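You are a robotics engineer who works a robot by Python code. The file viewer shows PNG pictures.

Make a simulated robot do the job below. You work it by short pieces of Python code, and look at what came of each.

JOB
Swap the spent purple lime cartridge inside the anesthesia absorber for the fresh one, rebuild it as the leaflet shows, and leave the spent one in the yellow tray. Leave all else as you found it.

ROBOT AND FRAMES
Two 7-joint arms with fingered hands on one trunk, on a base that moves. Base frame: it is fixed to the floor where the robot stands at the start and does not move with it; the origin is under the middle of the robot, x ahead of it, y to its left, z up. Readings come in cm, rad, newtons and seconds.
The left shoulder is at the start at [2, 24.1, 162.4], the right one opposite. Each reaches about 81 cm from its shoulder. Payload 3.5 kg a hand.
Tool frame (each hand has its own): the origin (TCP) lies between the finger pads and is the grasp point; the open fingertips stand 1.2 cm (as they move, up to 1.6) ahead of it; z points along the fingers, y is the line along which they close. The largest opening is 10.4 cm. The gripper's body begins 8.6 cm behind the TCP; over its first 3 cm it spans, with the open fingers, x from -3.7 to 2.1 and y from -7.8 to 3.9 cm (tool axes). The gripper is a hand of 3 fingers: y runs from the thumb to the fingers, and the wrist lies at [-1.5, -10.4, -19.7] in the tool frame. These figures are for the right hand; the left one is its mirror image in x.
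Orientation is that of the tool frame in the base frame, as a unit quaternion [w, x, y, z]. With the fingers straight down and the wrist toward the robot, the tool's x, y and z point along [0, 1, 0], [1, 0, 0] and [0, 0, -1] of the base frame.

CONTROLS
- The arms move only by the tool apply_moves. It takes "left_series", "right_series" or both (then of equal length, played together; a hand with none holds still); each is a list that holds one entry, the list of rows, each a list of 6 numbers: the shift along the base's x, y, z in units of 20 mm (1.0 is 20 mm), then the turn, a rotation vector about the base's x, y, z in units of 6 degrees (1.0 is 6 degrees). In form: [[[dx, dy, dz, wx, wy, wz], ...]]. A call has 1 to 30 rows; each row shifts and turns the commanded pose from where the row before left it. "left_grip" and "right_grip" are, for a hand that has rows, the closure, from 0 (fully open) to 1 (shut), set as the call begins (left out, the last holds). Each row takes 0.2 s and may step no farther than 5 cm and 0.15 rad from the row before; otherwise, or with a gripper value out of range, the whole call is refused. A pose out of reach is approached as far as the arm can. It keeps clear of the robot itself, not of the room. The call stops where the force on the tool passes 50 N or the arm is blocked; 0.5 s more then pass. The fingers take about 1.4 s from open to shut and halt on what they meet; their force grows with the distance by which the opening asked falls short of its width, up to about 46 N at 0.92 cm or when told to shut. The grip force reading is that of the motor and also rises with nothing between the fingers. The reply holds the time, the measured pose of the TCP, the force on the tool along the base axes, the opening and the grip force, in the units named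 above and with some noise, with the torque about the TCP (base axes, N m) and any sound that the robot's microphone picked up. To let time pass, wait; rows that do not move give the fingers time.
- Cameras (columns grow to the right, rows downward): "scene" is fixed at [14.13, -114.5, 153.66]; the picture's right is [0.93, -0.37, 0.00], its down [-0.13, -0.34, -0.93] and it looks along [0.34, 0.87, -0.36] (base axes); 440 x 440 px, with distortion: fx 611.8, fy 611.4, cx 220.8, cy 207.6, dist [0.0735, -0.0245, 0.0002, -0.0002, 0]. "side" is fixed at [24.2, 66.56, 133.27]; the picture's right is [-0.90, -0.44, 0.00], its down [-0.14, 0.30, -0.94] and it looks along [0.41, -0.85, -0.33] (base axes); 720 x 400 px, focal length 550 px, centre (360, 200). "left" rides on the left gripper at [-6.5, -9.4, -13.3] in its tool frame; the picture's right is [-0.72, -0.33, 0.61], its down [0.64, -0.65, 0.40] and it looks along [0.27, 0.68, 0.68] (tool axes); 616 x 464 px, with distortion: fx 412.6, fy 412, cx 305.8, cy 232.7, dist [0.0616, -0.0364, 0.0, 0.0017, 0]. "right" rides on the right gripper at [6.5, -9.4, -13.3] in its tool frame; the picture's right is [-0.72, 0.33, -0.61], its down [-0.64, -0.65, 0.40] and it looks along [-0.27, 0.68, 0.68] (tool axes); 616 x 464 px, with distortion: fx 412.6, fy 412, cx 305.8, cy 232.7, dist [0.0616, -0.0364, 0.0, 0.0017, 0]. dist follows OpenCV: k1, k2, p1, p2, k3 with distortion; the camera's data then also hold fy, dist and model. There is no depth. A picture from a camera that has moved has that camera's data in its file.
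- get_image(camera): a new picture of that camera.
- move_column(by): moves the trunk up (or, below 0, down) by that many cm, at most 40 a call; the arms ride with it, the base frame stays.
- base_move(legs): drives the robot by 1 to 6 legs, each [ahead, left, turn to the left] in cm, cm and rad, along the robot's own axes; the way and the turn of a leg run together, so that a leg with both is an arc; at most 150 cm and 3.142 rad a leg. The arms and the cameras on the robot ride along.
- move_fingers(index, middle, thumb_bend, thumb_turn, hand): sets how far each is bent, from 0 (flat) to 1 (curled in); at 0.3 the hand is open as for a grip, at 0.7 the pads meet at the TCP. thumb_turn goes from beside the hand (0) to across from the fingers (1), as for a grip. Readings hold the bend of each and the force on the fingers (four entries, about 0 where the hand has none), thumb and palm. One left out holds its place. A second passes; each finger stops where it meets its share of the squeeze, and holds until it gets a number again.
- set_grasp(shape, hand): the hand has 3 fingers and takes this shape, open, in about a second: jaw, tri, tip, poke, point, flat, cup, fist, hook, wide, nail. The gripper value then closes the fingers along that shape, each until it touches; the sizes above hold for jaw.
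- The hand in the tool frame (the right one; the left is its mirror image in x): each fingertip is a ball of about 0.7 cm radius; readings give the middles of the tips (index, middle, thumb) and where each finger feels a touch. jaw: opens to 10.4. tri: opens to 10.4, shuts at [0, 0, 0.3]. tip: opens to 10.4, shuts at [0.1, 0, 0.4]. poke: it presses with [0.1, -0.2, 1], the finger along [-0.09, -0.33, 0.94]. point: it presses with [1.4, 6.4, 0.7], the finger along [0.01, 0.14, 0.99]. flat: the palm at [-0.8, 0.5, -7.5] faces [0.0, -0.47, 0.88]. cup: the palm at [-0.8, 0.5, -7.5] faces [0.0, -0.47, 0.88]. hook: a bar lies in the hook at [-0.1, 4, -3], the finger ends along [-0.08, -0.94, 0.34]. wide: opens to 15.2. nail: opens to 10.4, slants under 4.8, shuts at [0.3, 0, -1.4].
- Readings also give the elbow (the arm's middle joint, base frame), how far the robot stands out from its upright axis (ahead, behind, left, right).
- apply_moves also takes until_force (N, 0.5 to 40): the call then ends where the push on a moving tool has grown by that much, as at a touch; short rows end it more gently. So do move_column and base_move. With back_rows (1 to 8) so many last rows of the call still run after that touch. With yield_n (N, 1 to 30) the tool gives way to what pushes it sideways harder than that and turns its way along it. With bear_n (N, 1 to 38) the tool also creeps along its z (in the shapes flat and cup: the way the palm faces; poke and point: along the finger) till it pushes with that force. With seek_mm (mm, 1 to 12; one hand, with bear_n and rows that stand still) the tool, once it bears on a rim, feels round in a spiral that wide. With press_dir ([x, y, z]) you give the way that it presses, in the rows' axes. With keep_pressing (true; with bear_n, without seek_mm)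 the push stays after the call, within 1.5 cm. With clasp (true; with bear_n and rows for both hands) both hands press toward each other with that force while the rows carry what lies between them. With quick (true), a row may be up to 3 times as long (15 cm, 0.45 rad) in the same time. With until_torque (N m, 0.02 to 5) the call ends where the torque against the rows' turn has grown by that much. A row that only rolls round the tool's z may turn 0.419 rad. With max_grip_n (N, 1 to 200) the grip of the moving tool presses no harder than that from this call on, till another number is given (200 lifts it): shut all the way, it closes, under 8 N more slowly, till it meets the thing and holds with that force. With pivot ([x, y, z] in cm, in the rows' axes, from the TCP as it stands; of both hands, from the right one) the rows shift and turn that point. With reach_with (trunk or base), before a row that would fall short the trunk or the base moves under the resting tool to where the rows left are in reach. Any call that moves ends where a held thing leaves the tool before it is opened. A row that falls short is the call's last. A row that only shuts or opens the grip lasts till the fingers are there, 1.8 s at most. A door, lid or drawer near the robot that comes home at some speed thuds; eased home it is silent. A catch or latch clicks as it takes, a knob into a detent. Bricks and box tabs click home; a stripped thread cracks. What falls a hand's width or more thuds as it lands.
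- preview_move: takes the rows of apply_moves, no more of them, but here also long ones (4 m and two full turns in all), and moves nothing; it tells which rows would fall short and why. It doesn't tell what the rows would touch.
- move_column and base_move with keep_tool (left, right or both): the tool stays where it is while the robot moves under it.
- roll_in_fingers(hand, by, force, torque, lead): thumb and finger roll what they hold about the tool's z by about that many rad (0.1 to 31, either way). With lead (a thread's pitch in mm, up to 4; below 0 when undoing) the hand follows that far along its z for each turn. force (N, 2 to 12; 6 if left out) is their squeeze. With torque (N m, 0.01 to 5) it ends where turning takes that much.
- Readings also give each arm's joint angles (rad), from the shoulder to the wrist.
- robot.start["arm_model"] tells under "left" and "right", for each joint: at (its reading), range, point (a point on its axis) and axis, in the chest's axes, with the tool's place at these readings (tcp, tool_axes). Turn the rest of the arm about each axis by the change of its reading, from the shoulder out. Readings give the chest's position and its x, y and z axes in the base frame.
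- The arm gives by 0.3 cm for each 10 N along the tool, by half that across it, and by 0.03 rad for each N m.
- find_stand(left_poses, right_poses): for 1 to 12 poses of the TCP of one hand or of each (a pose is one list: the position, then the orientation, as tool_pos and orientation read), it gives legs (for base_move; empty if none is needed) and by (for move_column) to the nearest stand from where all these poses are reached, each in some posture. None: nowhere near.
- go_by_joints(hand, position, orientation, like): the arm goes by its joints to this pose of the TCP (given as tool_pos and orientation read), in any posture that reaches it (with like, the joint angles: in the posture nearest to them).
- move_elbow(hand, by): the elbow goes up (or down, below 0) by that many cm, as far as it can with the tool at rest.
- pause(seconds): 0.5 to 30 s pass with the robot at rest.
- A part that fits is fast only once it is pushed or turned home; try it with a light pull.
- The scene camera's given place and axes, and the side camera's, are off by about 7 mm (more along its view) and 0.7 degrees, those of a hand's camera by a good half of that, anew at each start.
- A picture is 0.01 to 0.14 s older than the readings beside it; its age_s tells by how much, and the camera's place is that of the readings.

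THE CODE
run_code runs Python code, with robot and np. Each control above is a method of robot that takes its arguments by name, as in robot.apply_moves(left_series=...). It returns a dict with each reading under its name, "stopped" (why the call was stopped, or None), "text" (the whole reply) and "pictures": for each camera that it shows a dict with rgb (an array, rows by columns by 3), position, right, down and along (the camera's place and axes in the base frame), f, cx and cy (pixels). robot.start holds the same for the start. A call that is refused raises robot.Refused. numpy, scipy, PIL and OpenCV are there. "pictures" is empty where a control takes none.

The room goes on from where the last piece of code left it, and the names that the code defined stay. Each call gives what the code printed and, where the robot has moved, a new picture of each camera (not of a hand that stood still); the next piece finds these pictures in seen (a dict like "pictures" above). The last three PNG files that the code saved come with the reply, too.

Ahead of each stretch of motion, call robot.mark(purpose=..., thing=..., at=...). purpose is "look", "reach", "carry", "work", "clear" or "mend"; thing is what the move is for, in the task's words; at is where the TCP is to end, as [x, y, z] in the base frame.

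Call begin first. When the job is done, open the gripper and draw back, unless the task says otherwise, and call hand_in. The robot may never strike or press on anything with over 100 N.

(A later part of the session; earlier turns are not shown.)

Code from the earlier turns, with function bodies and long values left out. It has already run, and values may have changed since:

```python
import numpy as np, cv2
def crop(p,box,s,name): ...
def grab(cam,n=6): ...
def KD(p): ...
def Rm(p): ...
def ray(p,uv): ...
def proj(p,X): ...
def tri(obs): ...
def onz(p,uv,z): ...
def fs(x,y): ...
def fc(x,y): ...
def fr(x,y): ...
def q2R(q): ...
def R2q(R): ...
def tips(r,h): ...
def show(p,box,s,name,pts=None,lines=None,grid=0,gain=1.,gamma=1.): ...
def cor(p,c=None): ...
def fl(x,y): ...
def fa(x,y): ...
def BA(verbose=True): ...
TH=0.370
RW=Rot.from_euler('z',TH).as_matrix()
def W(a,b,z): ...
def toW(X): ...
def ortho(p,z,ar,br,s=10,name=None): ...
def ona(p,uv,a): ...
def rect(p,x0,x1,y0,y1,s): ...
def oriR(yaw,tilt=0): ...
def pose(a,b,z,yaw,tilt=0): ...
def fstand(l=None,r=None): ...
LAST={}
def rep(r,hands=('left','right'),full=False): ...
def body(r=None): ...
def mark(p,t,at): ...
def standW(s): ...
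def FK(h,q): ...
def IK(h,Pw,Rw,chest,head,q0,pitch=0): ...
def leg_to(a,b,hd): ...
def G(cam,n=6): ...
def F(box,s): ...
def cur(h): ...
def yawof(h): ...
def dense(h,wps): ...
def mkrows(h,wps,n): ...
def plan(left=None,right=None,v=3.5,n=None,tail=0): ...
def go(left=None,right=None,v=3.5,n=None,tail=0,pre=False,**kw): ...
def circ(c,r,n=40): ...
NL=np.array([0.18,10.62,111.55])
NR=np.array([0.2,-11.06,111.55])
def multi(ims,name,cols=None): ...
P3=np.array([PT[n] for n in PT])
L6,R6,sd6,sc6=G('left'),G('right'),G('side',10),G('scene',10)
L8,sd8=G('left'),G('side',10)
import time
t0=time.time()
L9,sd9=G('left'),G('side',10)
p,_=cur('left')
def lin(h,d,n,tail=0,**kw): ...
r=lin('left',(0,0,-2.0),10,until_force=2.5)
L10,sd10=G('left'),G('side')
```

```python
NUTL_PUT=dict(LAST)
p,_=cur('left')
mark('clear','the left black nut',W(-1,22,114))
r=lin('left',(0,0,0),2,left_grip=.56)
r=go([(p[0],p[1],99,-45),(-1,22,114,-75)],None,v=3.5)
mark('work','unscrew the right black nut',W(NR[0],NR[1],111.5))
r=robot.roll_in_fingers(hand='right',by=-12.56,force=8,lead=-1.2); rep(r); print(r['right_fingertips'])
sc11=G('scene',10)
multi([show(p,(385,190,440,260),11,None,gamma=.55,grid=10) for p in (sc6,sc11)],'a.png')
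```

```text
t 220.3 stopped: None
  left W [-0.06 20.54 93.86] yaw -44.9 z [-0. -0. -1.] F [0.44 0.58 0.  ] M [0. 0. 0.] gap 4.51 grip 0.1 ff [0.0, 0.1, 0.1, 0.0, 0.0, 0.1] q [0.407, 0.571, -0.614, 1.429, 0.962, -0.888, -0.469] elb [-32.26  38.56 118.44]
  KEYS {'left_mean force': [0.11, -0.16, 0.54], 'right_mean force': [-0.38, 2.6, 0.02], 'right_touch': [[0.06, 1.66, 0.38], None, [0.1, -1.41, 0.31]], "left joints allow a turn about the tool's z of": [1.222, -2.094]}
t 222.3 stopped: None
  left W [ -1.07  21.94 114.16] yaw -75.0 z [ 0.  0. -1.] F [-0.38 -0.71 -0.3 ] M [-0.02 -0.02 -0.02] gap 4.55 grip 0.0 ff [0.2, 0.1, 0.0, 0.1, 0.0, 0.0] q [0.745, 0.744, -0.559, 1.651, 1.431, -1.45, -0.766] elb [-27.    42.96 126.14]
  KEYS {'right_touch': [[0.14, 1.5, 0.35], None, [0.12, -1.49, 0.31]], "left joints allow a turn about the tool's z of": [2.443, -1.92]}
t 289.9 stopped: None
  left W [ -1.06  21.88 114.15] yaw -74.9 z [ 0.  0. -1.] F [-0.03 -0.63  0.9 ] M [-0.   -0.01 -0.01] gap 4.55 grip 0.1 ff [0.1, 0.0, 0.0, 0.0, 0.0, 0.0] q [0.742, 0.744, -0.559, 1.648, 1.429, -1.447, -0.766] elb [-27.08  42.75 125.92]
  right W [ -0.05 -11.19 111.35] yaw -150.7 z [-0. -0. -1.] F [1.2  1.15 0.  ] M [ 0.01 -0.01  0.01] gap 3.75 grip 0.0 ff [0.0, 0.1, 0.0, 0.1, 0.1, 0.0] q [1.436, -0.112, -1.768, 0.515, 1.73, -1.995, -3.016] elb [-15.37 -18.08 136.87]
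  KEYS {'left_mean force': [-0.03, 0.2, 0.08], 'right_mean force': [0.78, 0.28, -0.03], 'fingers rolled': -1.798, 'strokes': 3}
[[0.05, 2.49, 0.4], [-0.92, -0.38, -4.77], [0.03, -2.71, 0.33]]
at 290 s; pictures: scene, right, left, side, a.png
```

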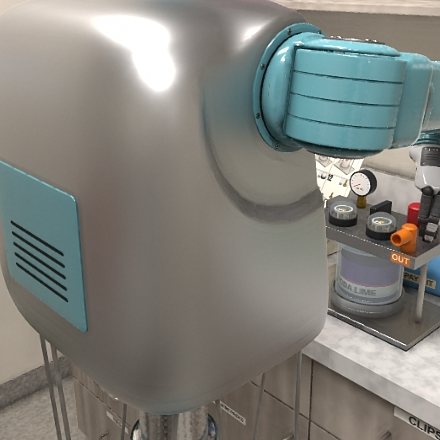

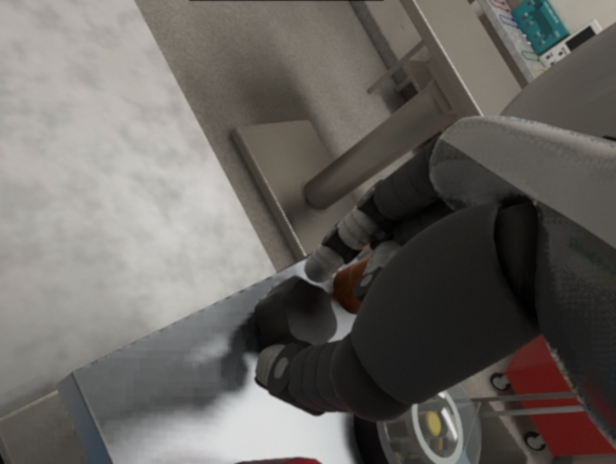

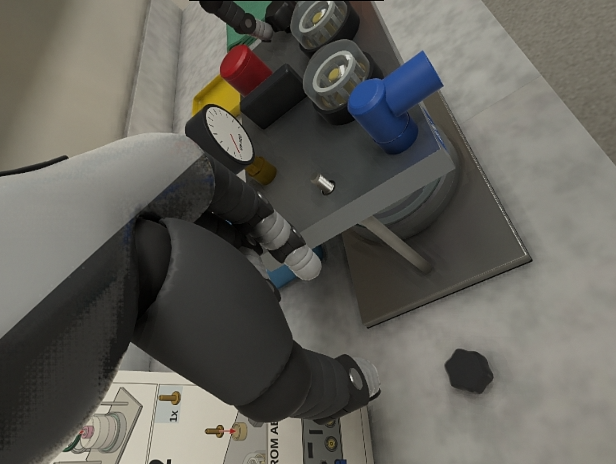

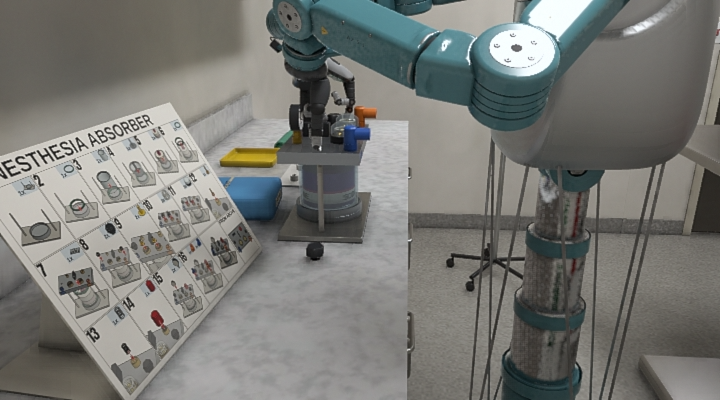

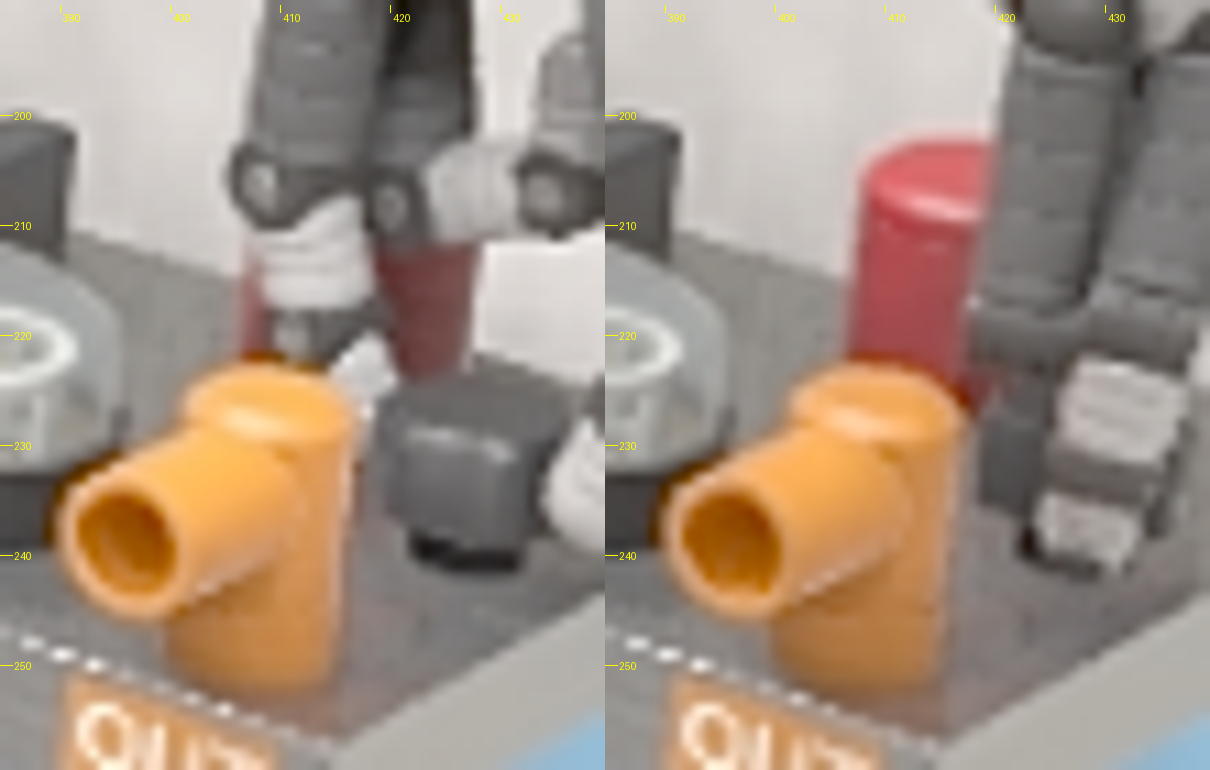

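```python
R11,L11=G('right'),G('left')
a=ortho(cor(R11),111.65,(-3,3),(-14,-8),100).point(lambda v:int(255*(v/255)**.55))
b=show(cor(L11),(280,140,380,240),6,None,[W(NL[0],NL[1],z) for z in (109.05,110,111)],gamma=.6,grid=10)
multi([a,b],'a.png')
def rollrows(h,deg,step=.30):
    # turn about the tool's own z; deg>0 = anticlockwise from above
    z=q2R(LAST[h+'_orientation'])[:,2]; z=np.array([0,0,-1.])
    n=int(np.ceil(abs(np.radians(deg))/step))+1
    v=np.minimum(1,np.minimum(np.arange(n)+.9,n-np.arange(n)-.1)/2); v=v/v.sum()*deg/6
    return [[0.,0.,0.]+[float(x) for x in -z*k] for k in v]
print(robot.preview_move(right_series=[rollrows('right',-240)])['text'])
for yaw in (-60,-30,0,30,60,90,120,150):
    q,e,el=IK('right',W(.2,-11,111.3),oriR(yaw),np.array(LAST['chest position']),TH,np.array([1,.5,-1,1.5,1.2,-1.2,-.5])); print(yaw,q,round(e,2),el)
```

```text
every row is in reach
right fingertips at the last pose, as now bent (base frame): [[83.8, -38.4, 110.9], [80.8, -38.8, 116.1], [78.7, -37.6, 111.0]]
-60 [ 0.51 -0.28 -0.43  1.56 -0.74 -2.01  1.19] 0.0 [-28.15 -14.82 118.37]
-30 [ 1.19  0.41 -1.48  1.81  0.6  -1.78  1.83] 0.0 [-17.67 -33.88 131.58]
0 [ 0.9   0.53 -1.14  1.93  0.45 -1.55  1.14] 0.0 [-22.25 -37.27 125.95]
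30 [ 0.84  0.62 -1.01  1.89  0.72 -1.25  0.53] 0.0 [-24.12 -39.86 125.76]
60 [ 0.93  0.65 -1.03  1.71  1.19 -1.1  -0.18] 0.0 [-23.2  -40.63 127.82]
90 [ 1.02  0.55 -1.05  1.43  1.57 -1.26 -0.89] 0.0 [-20.74 -38.05 129.07]
120 [ 1.16  0.39 -1.17  1.09  1.77 -1.53 -1.48] 0.0 [-17.48 -33.33 131.58]
150 [ 1.3   0.16 -1.35  0.71  1.83 -1.79 -2.05] 0.0 [-15.22 -26.55 134.46]
at 290 s; pictures: scene, side, a.png
```

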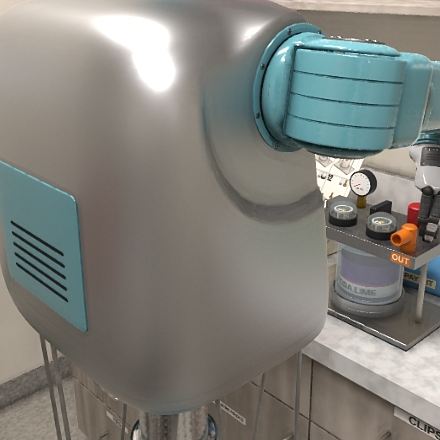

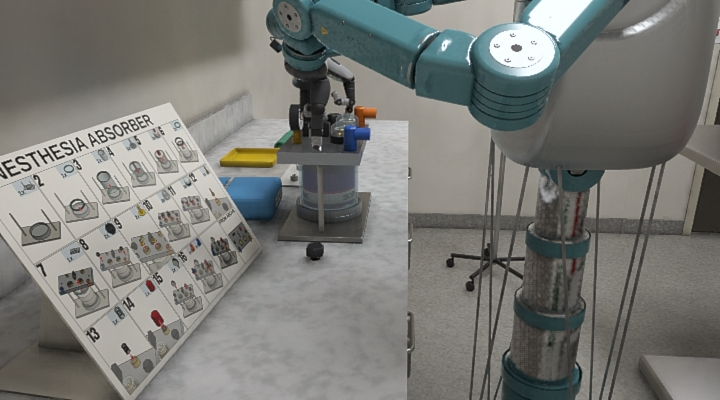

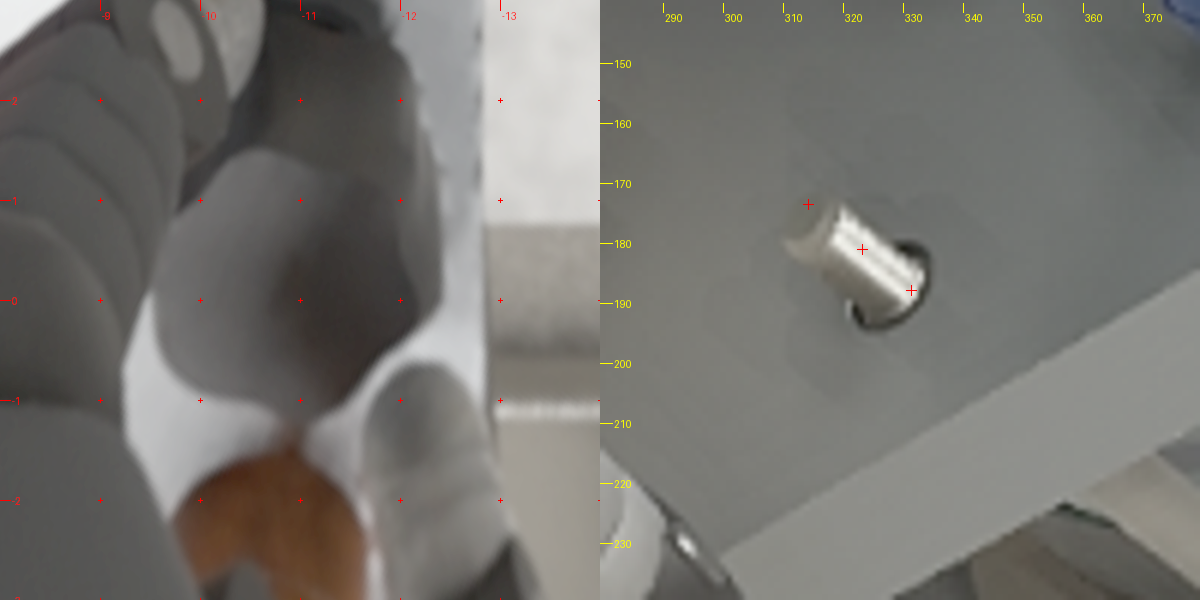

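```python
def shiftrow(d): return [float(x) for x in RW@np.array(d,float)/2]+[0.,0.,0.]
Z6=[0.]*6
def AP(h,rows,**kw):
    g=kw.pop('grip',None)
    if g is not None: kw[h+'_grip']=g
    r=robot.apply_moves(**{h+'_series':[rows]},**kw)
    LAST.update({k:v for k,v in r.items() if k!='pictures'})
    print('t%.1f'%r['clock'],toW(r[h+'_tool_pos']),'yaw %.1f'%yawof(h),'F',np.array(r[h+'_force'])@RW,'M',np.array(r[h+'_moment'])@RW,'gap',r[h+'_finger_gap'],'g',r[h+'_grip_force'],'q',np.array(r[h+'_joint angles']),r['stopped'] or '',r.get('heard',''),[k for k in r if 'reach' in k])
    return r
p,_=cur('right')
r=AP('right',[shiftrow((0.2-p[0],-10.98-p[1],-.1))]+rollrows('right',-229),grip=.61)
if not r['stopped']:
    r=AP('right',[Z6],grip=1.,max_grip_n=14); print(r['right_fingertips'])
```

```text
t293.5 [  0.14 -10.96 111.26] yaw -19.9 F [-0.42  1.13 -0.1 ] M [-0.   -0.01 -0.04] gap 4.04 g 0.1 q [ 1.23  0.47 -1.52  1.87  0.59 -1.65  1.71]   []
t294.7 [  0.31 -10.93 111.27] yaw -19.7 F [ 1.27 -0.6  -0.4 ] M [-0.04  0.01 -0.02] gap 2.92 g 13.8 q [ 1.23  0.47 -1.52  1.87  0.59 -1.65  1.71]   []
[[0.04, 2.02, 0.3], [-0.81, -0.43, -4.93], [0.1, -2.11, 0.2]]
at 295 s; pictures: scene, right, side
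```

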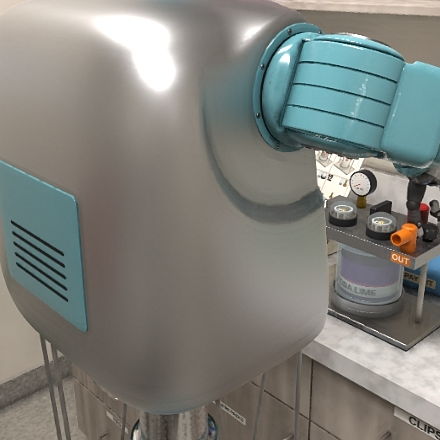

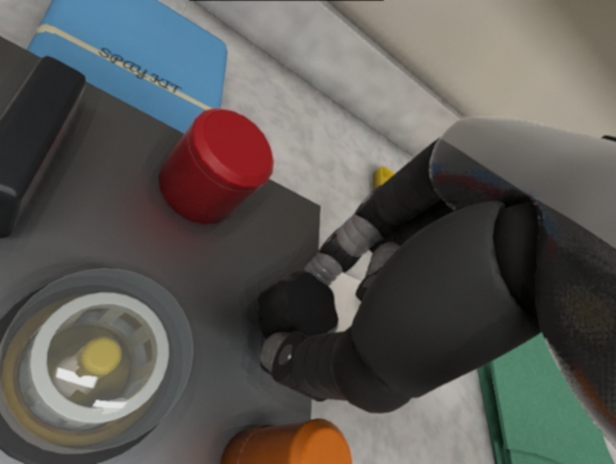

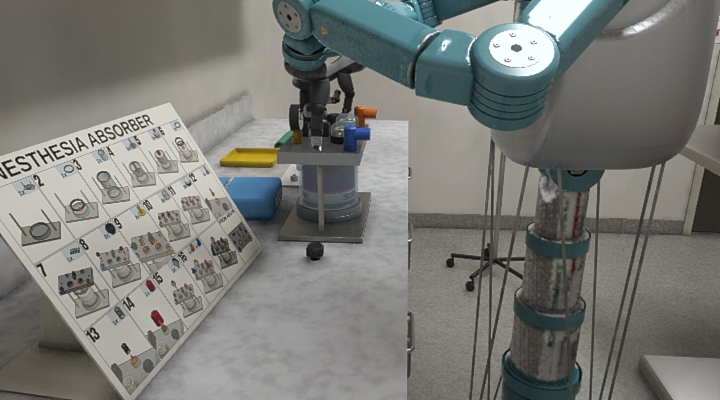

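```python
R12=G('right',3)
r=AP('right',rollrows('right',175,.28),until_torque=.5); print(r['right_fingertips'])
R13=G('right',3)
multi([show(p,(220,220,400,400),3.5,None,gamma=.5) for p in (R12,R13)],'a.png')
```

```text
t297.5 [ -0.07 -10.87 111.4 ] yaw 155.3 F [-0.67 -1.46  0.6 ] M [-0.01 -0.03 -0.01] gap 2.73 g 14.1 q [ 1.38  0.11 -1.53  0.62  1.97 -1.8  -2.18]   []
[[-0.09, 1.82, 0.34], [-0.77, -0.26, -5.82], [0.0, -2.11, 0.28]]
at 297 s; pictures: scene, right, side, a.png
```

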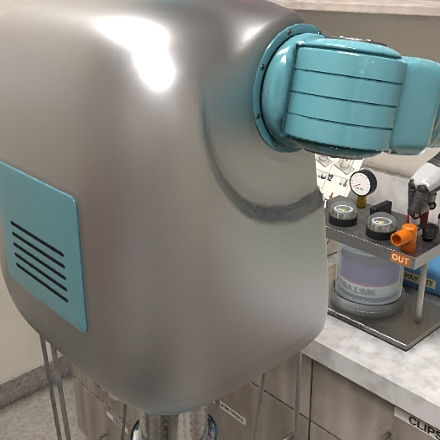

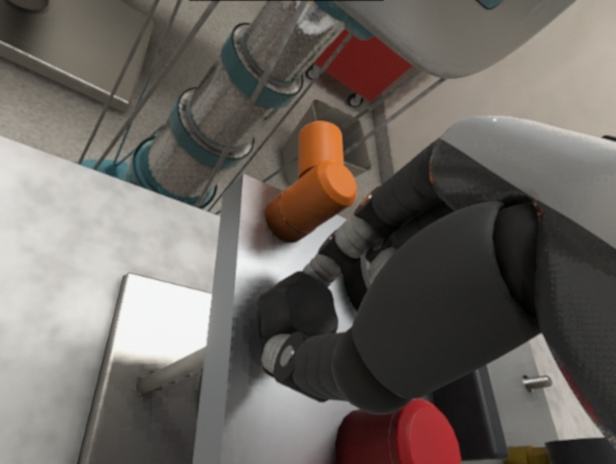

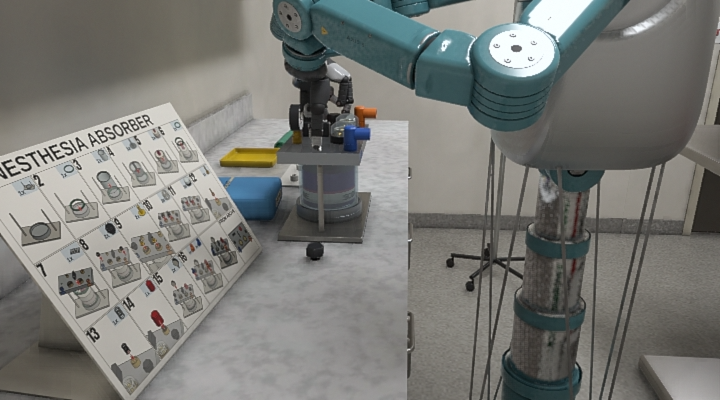

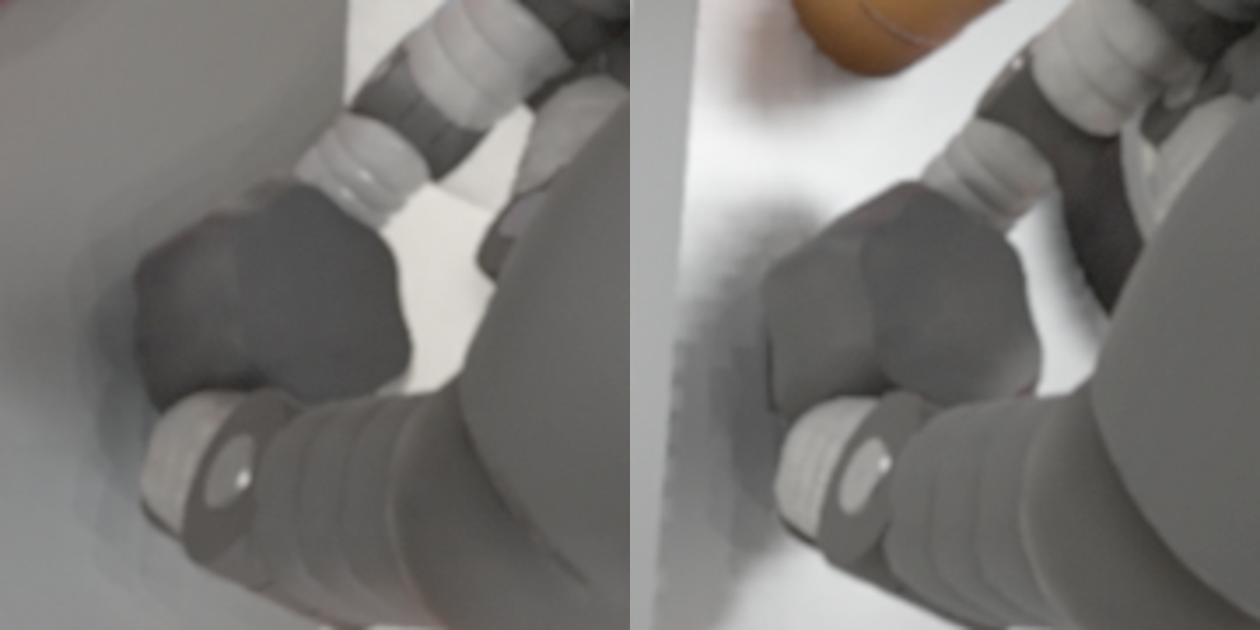

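```python
def stroke(h,deg,dz,guard=.5,g=14,opn=.61):
    r=AP(h,[Z6]+rollrows(h,-deg,.33)+[shiftrow((0,0,dz))],grip=opn)
    if r['stopped']: return r
    return AP(h,[Z6]+rollrows(h,deg,.28),grip=1.,max_grip_n=g,until_torque=guard)
for i in range(7):
    r=stroke('right',180,.06)
    if r['stopped'] or np.linalg.norm(r['right_force'])>8: break
sc14=G('scene',10)
multi([show(p,(385,190,440,260),11,None,gamma=.55,grid=10) for p in (sc6,sc14)],'a.png')
```

```text
t301.4 [  0.23 -10.87 111.2 ] yaw -24.8 F [-0.19  0.07  0.2 ] M [-0.01  0.01  0.01] gap 4.14 g 0.0 q [ 1.25  0.44 -1.53  1.84  0.61 -1.7   1.79]   []
t305.4 [  0.11 -10.86 111.41] yaw 155.2 F [-1.55 -1.22  2.2 ] M [ 0.   -0.02 -0.04] gap 2.51 g 14.3 q [ 1.38  0.1  -1.54  0.6   1.97 -1.8  -2.19]   []
t309.1 [  0.09 -10.91 111.39] yaw -24.7 F [-0.04 -0.09 -0.7 ] M [-0.    0.02  0.02] gap 4.04 g 0.1 q [ 1.28  0.45 -1.56  1.84  0.64 -1.68  1.8 ]   []
t313.1 [  0.17 -10.85 111.46] yaw 155.2 F [-0.89 -0.08  0.9 ] M [ 0.01 -0.   -0.02] gap 2.43 g 13.6 q [ 1.39  0.1  -1.55  0.61  1.98 -1.8  -2.18]   []
t317.1 [  0.26 -10.74 111.5 ] yaw -25.0 F [ 0.04 -0.45 -0.3 ] M [ 0.03 -0.02  0.01] gap 3.9 g 0.0 q [ 1.31  0.44 -1.59  1.84  0.66 -1.68  1.83]   []
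t320.7 [  0.18 -10.99 111.54] yaw 155.0 F [-0.58 -2.88  0.7 ] M [ 0.02  0.06 -0.07] gap 2.63 g 14.1 q [ 1.4   0.11 -1.57  0.61  2.01 -1.78 -2.18]   []
t324.7 [  0.19 -10.97 111.54] yaw -25.0 F [ 0.83  0.21 -0.2 ] M [0.01 0.02 0.  ] gap 4.1 g 0.0 q [ 1.3   0.44 -1.59  1.83  0.66 -1.67  1.83]   []
t328.9 [  0.19 -10.92 111.51] yaw 155.0 F [ 1.95  1.71 -0.5 ] M [ 0.04  0.03 -0.03] gap 2.68 g 13.4 q [ 1.39  0.12 -1.56  0.64  2.   -1.78 -2.17]   []
t332.6 [  0.1  -10.88 111.52] yaw -25.1 F [ 0.93  0.18 -1.  ] M [0.   0.01 0.01] gap 4.11 g 0.1 q [ 1.3   0.44 -1.58  1.84  0.66 -1.68  1.83]   []
t336.8 [  0.06 -10.94 111.51] yaw 154.8 F [-4.83 -3.06  0.  ] M [ 0.03  0.03 -0.04] gap 2.49 g 14.4 q [ 1.39  0.11 -1.55  0.61  1.99 -1.79 -2.18]   []
t341.0 [  0.14 -10.95 111.66] yaw -25.2 F [ 0.84 -0.33 -0.7 ] M [-0.02 -0.    0.02] gap 4.0 g 0.1 q [ 1.25  0.44 -1.52  1.84  0.62 -1.71  1.79]   []
t345.2 [  0.1  -10.91 111.69] yaw 154.8 F [ 0.15 -0.17 -0.8 ] M [ 0.06  0.01 -0.02] gap 2.53 g 13.7 q [ 1.39  0.12 -1.53  0.65  1.97 -1.79 -2.15]   []
t348.9 [  0.16 -10.99 111.62] yaw -25.3 F [-0.18 -1.    1.1 ] M [ 0.    0.   -0.02] gap 4.22 g 0.0 q [ 1.27  0.44 -1.55  1.84  0.64 -1.7   1.81]   []
t353.6 [  0.22 -10.97 111.56] yaw 154.9 F [-1.2  -0.61 -0.1 ] M [ 0.    0.01 -0.02] gap 2.75 g 14.1 q [ 1.39  0.11 -1.55  0.61  1.99 -1.79 -2.18]   []
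at 354 s; pictures: scene, right, side, a.png
```

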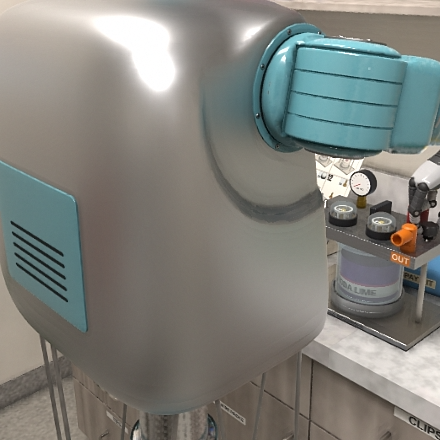

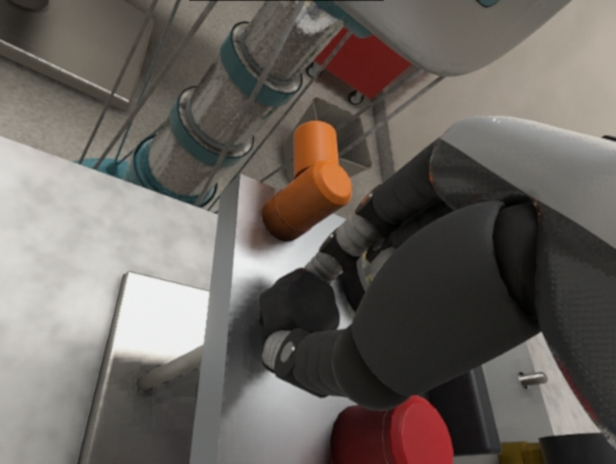

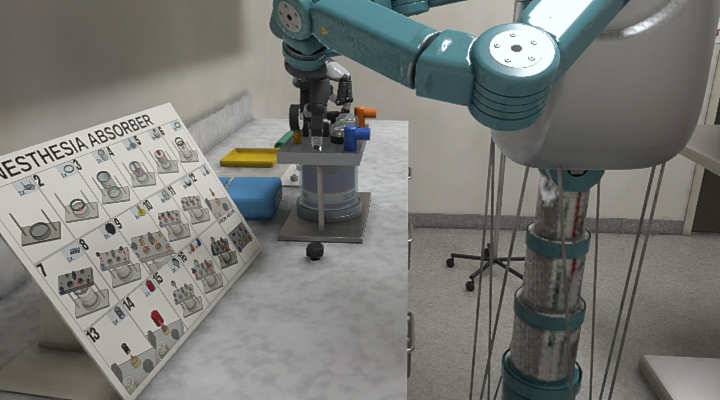

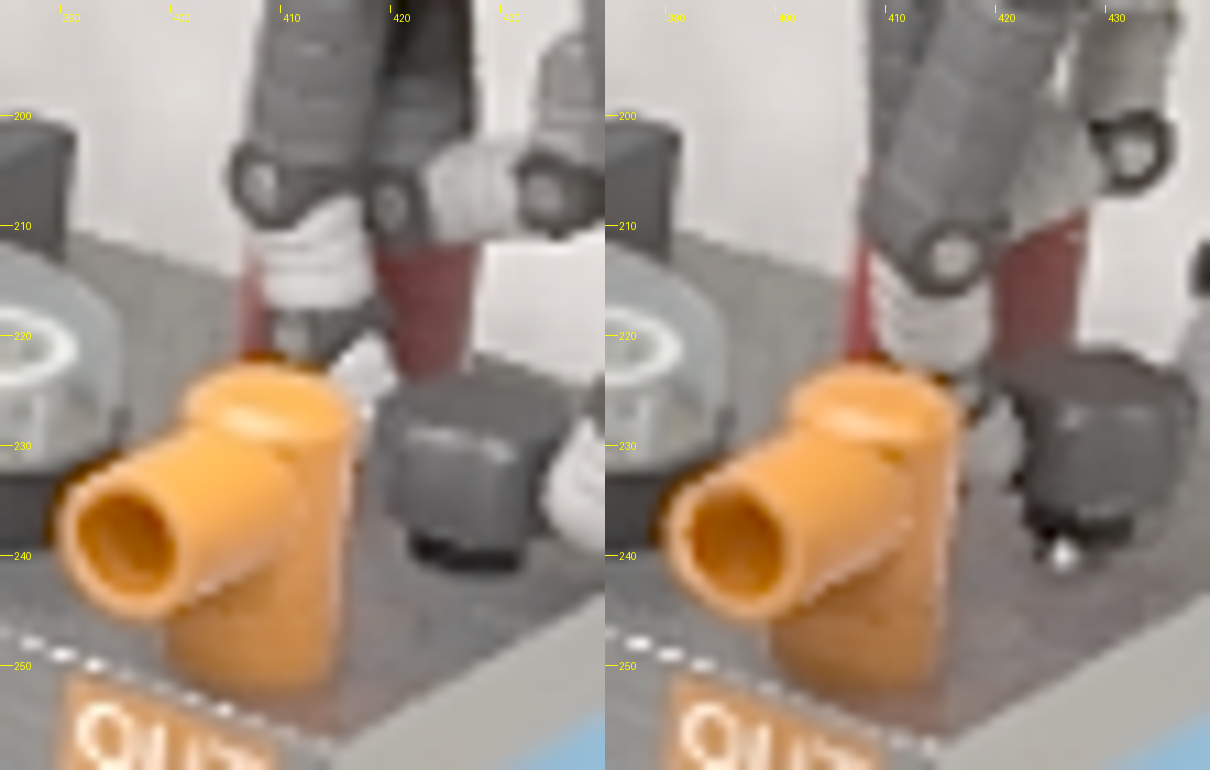

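```python
mark('carry','the right black nut to the counter',W(0,-21,94))
r=AP('right',[shiftrow((0,0,.25))]*4+[shiftrow((0,0,.5))]*3,until_force=5)
```

```text
t355.4 [  0.08 -11.02 114.15] yaw 154.9 F [ 0.06 -0.13  0.3 ] M [-0.02  0.02 -0.01] gap 2.75 g 14.1 q [ 1.43  0.15 -1.52  0.7   2.   -1.82 -2.11]   []
at 355 s; pictures: scene, right, side
```

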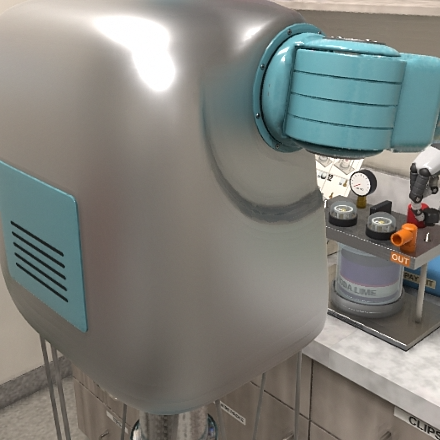

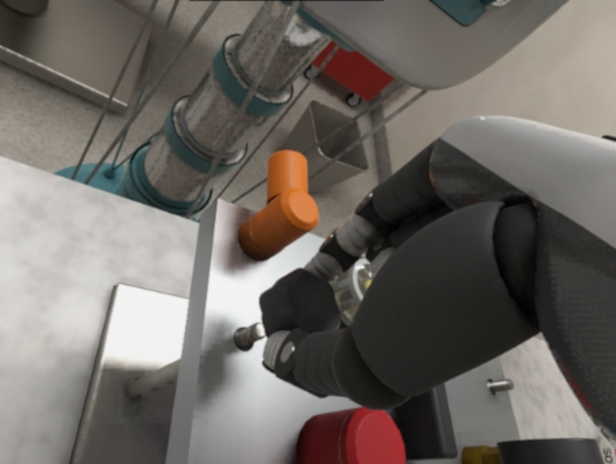

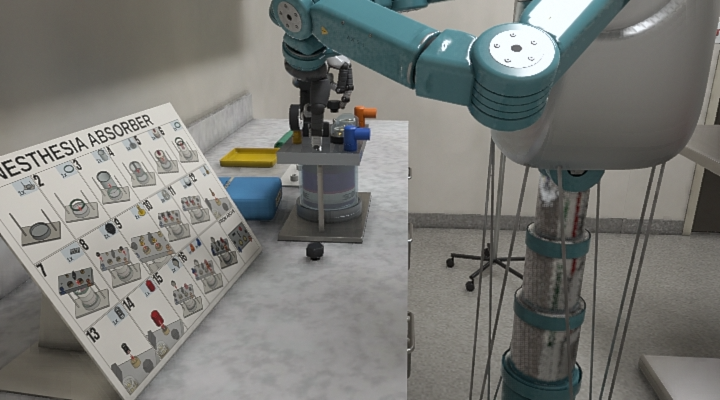

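```python
rep(robot.set_grasp(shape='jaw',hand='left'),['left'])
mark('carry','the right black nut to the counter',W(0,-21,94))
lw=[(-0.5,18,119.5,-80),(0.8,6,120,-88),(1.15,-0.15,118,-90)]
rw=[(0,-13,116.2,150),(0,-20,114,100),(0,-21,106,55),(0,-21,95.2,45)]
r=go(lw,rw,v=3.3,left_grip=.68); print(r['left_fingertips'],r['right_fingertips'])
if not r['stopped']: r=lin('right',(0,0,-1.8),9,until_force=2.5)
```

```text
t 356.3 stopped: None
  left W [ -1.    21.88 114.17] yaw -74.9 z [ 0.  0. -1.] F [0.26 0.11 0.  ] M [ 0.03  0.02 -0.01] gap 9.29 grip 0.1 ff [0.0, 0.0, 0.0, 0.0, 0.1, 0.0] q [0.742, 0.742, -0.559, 1.649, 1.429, -1.449, -0.766] elb [-27.17  42.84 126.04]
  KEYS {'right_touch': [[-0.04, 1.62, 0.24], None, [0.04, -1.49, 0.26]]}
t 361.4 stopped: None
  left W [  1.12  -0.2  118.04] yaw -89.8 z [ 0. -0. -1.] F [0.54 0.01 0.7 ] M [-0.02  0.05  0.04] gap 3.32 grip 0.1 ff [0.1, 0.1, 0.0, 0.0, 0.0, 0.0] q [1.058, 0.199, -0.813, 1.347, 1.295, -1.489, -0.702] elb [-17.71  27.34 128.48]
  right W [ -0.01 -20.92  95.17] yaw 44.9 z [ 0.  0. -1.] F [-0.04 -0.09  0.  ] M [-0.02  0.01  0.01] gap 2.73 grip 13.9 ff [12.6, 0.0, 0.0, 0.0, 12.5, 0.1] q [1.115, 0.787, -1.787, 1.463, 1.208, -0.358, 0.054] elb [-24.01 -43.94 130.54]
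  KEYS {'right_touch': [[-0.01, 1.61, 0.41], None, [0.06, -1.59, 0.32]], "left joints allow a turn about the tool's z of": [0.873, -1.92], "right joints allow a turn about the tool's z of": [0.0, 0.0]}
[[-0.57, 2.31, 0.46], [1.04, 2.4, 0.35], [-0.02, -2.47, 0.33]] [[0.06, 1.99, 0.34], [-0.78, -0.31, -5.8], [0.06, -2.02, 0.22]]
t 363.7 stopped: stopped in row 9 (right hand): the force on the tool changed by as much as was asked; the commanded pose now lies on the row's line, as far along as the tool got
  right W [  0.07 -20.95  94.  ] yaw 44.9 z [ 0. -0. -1.] F [-0.02  0.22  1.  ] M [0.   0.01 0.04] gap 2.72 grip 14.1 ff [12.6, 0.0, 0.0, 0.0, 12.6, 0.1] q [1.094, 0.763, -1.792, 1.414, 1.239, -0.33, 0.014] elb [-24.25 -43.22 129.96]
  KEYS {'right_touch': [[0.01, 1.6, 0.32], None, [0.0, -1.47, 0.32]], "right joints allow a turn about the tool's z of": [0.0, 0.0], 'stopped in row 9 (right hand)': "the force on the tool changed by as much as was asked; the commanded pose now lies on the row's line, as far along as the tool got"}
at 364 s; pictures: scene, right, left, side
```

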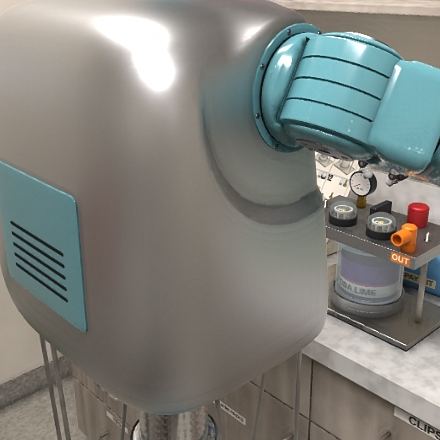

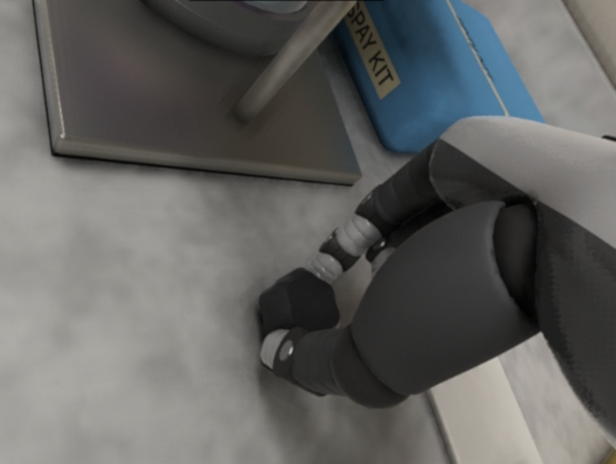

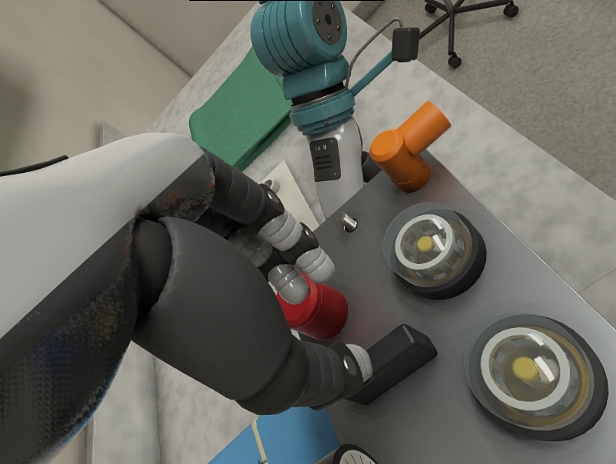

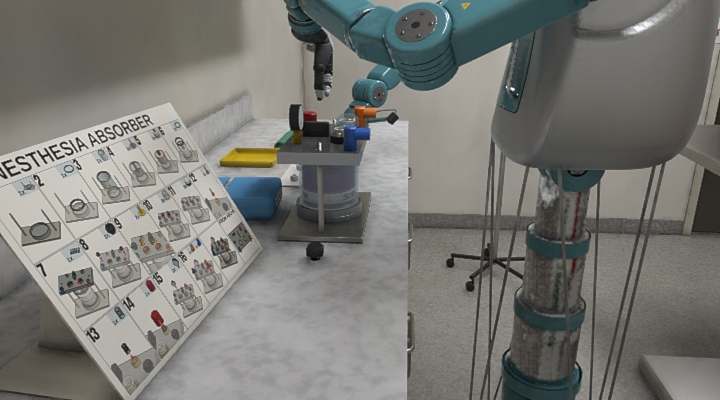

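```python
NUTR_PUT=dict(LAST)
L15,sd15,sc15=G('left'),G('side',10),G('scene',10)
cl=cor(L15)
a=ortho(cl,112.05,(-6,7),(-6,7),50).point(lambda v:int(255*(v/255)**.55))
b=show(cl,(300,90,616,420),2,None,np.vstack([P3,[W(NR[0],NR[1],z) for z in (109.03,110.7)]]),gamma=.6,grid=20)
multi([a,b],'a.png')
multi([show(cor(sd15),(275,95,385,175),6,None,[W(N[0],N[1],z) for N in (NL,NR) for z in (109.03,110.7)],gamma=.6,grid=10),show(cor(sc15),(330,170,440,260),6,None,[W(N[0],N[1],z) for N in (NL,NR) for z in (109.03,110.7)],gamma=.6,grid=10)],'b.png')
```

```text
at 364 s; pictures: a.png, b.png
```

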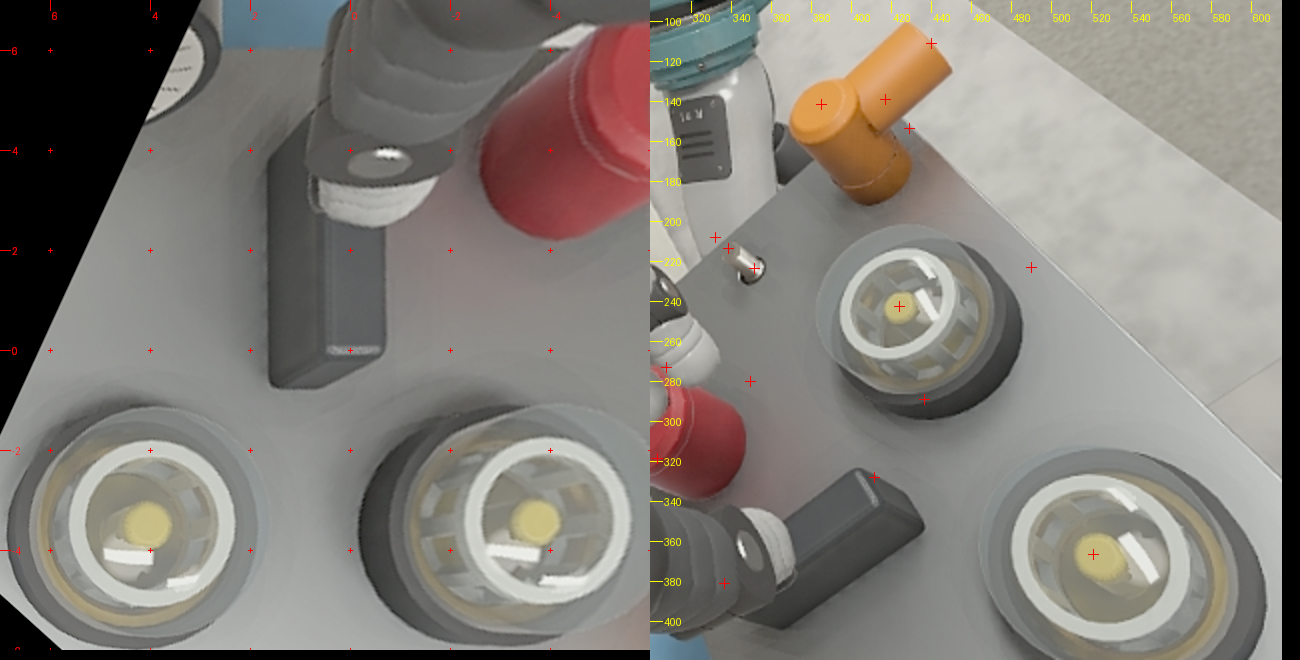

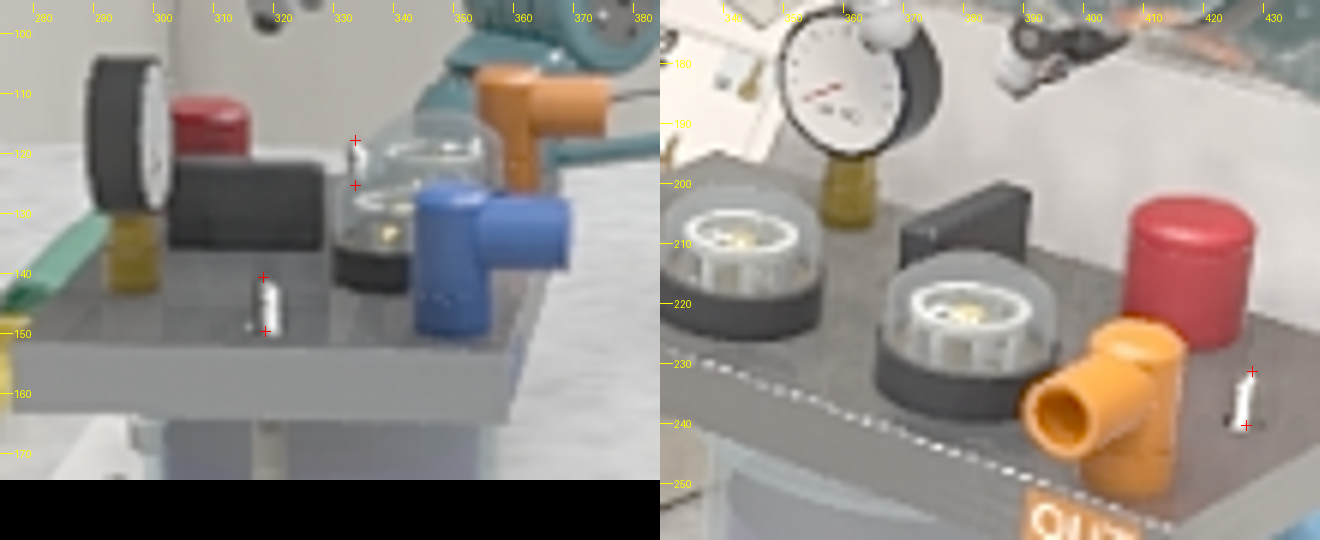

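```python
mark('clear','the right black nut',W(-2,-26,116))
r=AP('right',[Z6],grip=.56)
mark('reach','the grip fin of the absorber head',W(1.3,-.12,110.75))
p,_=cur('right')
r=go([(1.3,-.12,113.5,-90),(1.3,-.12,110.75,-90)],[(p[0],p[1],99,45),(-1,-27,116,70)],v=2.6)
```

```text
t365.6 [  0.08 -20.95  93.97] yaw 44.9 F [-0.56  0.22  0.2 ] M [ 0.02 -0.01  0.  ] gap 4.58 g 0.1 q [ 1.09  0.76 -1.79  1.41  1.24 -0.33  0.01]   []
t 368.2 stopped: None
  left W [  1.21  -0.16 110.91] yaw -89.8 z [ 0. -0. -1.] F [-0.61 -0.19  0.2 ] M [ 0.02 -0.02 -0.03] gap 3.32 grip 0.0 ff [0.1, 0.0, 0.0, 0.0, 0.1, 0.0] q [0.955, 0.192, -0.846, 1.264, 1.25, -1.377, -0.82] elb [-19.02  27.22 125.25]
  right W [ -0.89 -26.88 116.04] yaw 70.2 z [ 0.  0. -1.] F [-0.36  0.46  0.4 ] M [-0.01  0.    0.01] gap 4.58 grip 0.1 ff [0.1, 0.0, 0.0, 0.0, 0.0, 0.0] q [1.429, 1.073, -1.548, 1.637, 1.95, -0.97, -0.831] elb [-28.02 -49.62 139.13]
  KEYS {"left joints allow a turn about the tool's z of": [0.698, -2.443], "right joints allow a turn about the tool's z of": [3.316, -2.443]}
at 368 s; pictures: scene, right, left, side
```

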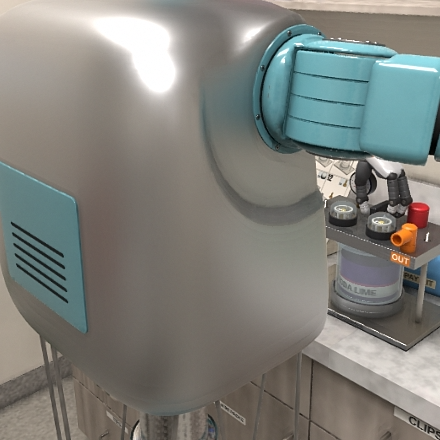

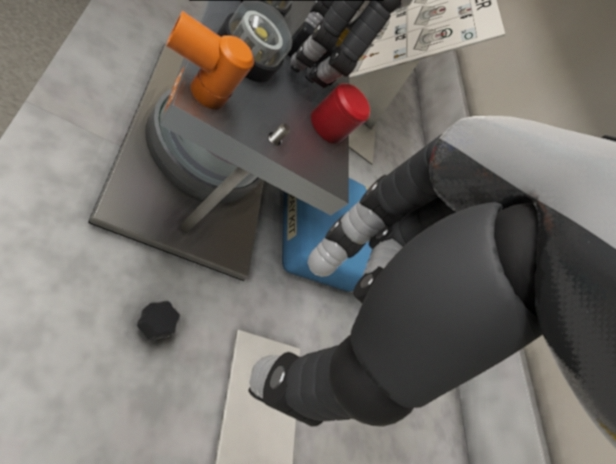

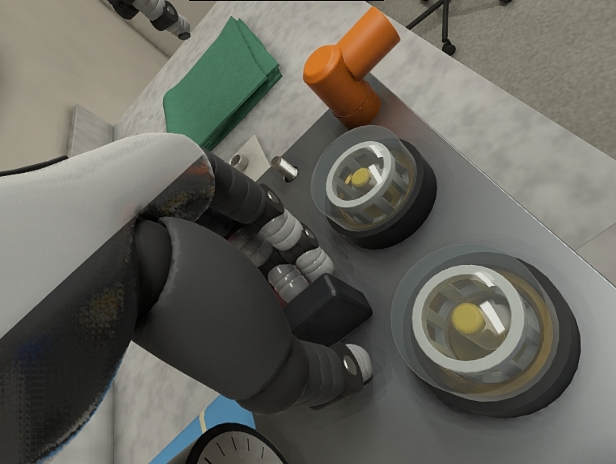

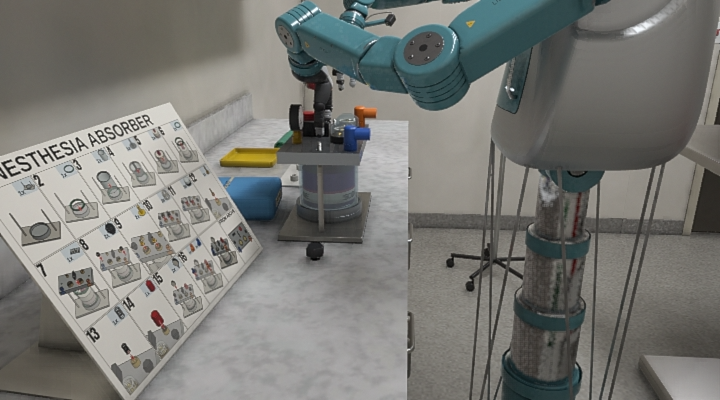

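```python
mark('carry','lift the absorber head off its rods',W(1.25,-.12,117))
r=AP('left',[Z6,Z6],grip=1.,max_grip_n=200); print(r['left_fingertips'],r['left_finger forces'],r.get('left_touch'))
HEAD_GRIP=dict(LAST); L16,sd16,R16,sc16=G('left'),G('side',10),G('right'),G('scene',10)
r=AP('left',[shiftrow((0,0,.25))]*5+[Z6]*2,until_force=25); print(r['left_fingertips'],r['left_finger forces'],r.get('left_mean force'))
L17,sd17=G('left'),G('side',10)
multi([show(p,(270,90,385,190),5.5,None,gamma=.6,grid=10) for p in (sd16,sd17)],'a.png')
```

```text
t370.0 [  1.28  -0.19 110.87] yaw -89.8 F [-0.62 -2.44  0.3 ] M [-0.1   0.01 -0.12] gap 0.49 g 46.2 q [ 0.95  0.19 -0.84  1.26  1.25 -1.38 -0.82]   []
[[-0.51, 1.08, 0.41], [1.51, 1.09, 0.24], [-0.02, -1.22, 0.22]] [29.7, 16.1, 0.0, 0.0, 43.6, 0.1] [[-0.63, 0.64, 0.4], [1.46, 0.61, 0.32], [0.0, -0.78, 0.2]]
t371.6 [  1.31  -0.08 111.27] yaw -89.8 F [ -0.16  -4.01 -13.3 ] M [-0.22 -0.03 -0.02] gap 0.22 g 45.7 q [ 0.96  0.19 -0.84  1.27  1.25 -1.39 -0.81]   []
[[-0.59, 0.6, 0.43], [1.21, 0.77, 0.29], [-0.08, -0.9, 0.07]] [27.9, 14.2, 0.0, 0.0, 38.9, 0.0] [1.67, -3.11, -12.88]
at 372 s; pictures: scene, left, side, a.png
```

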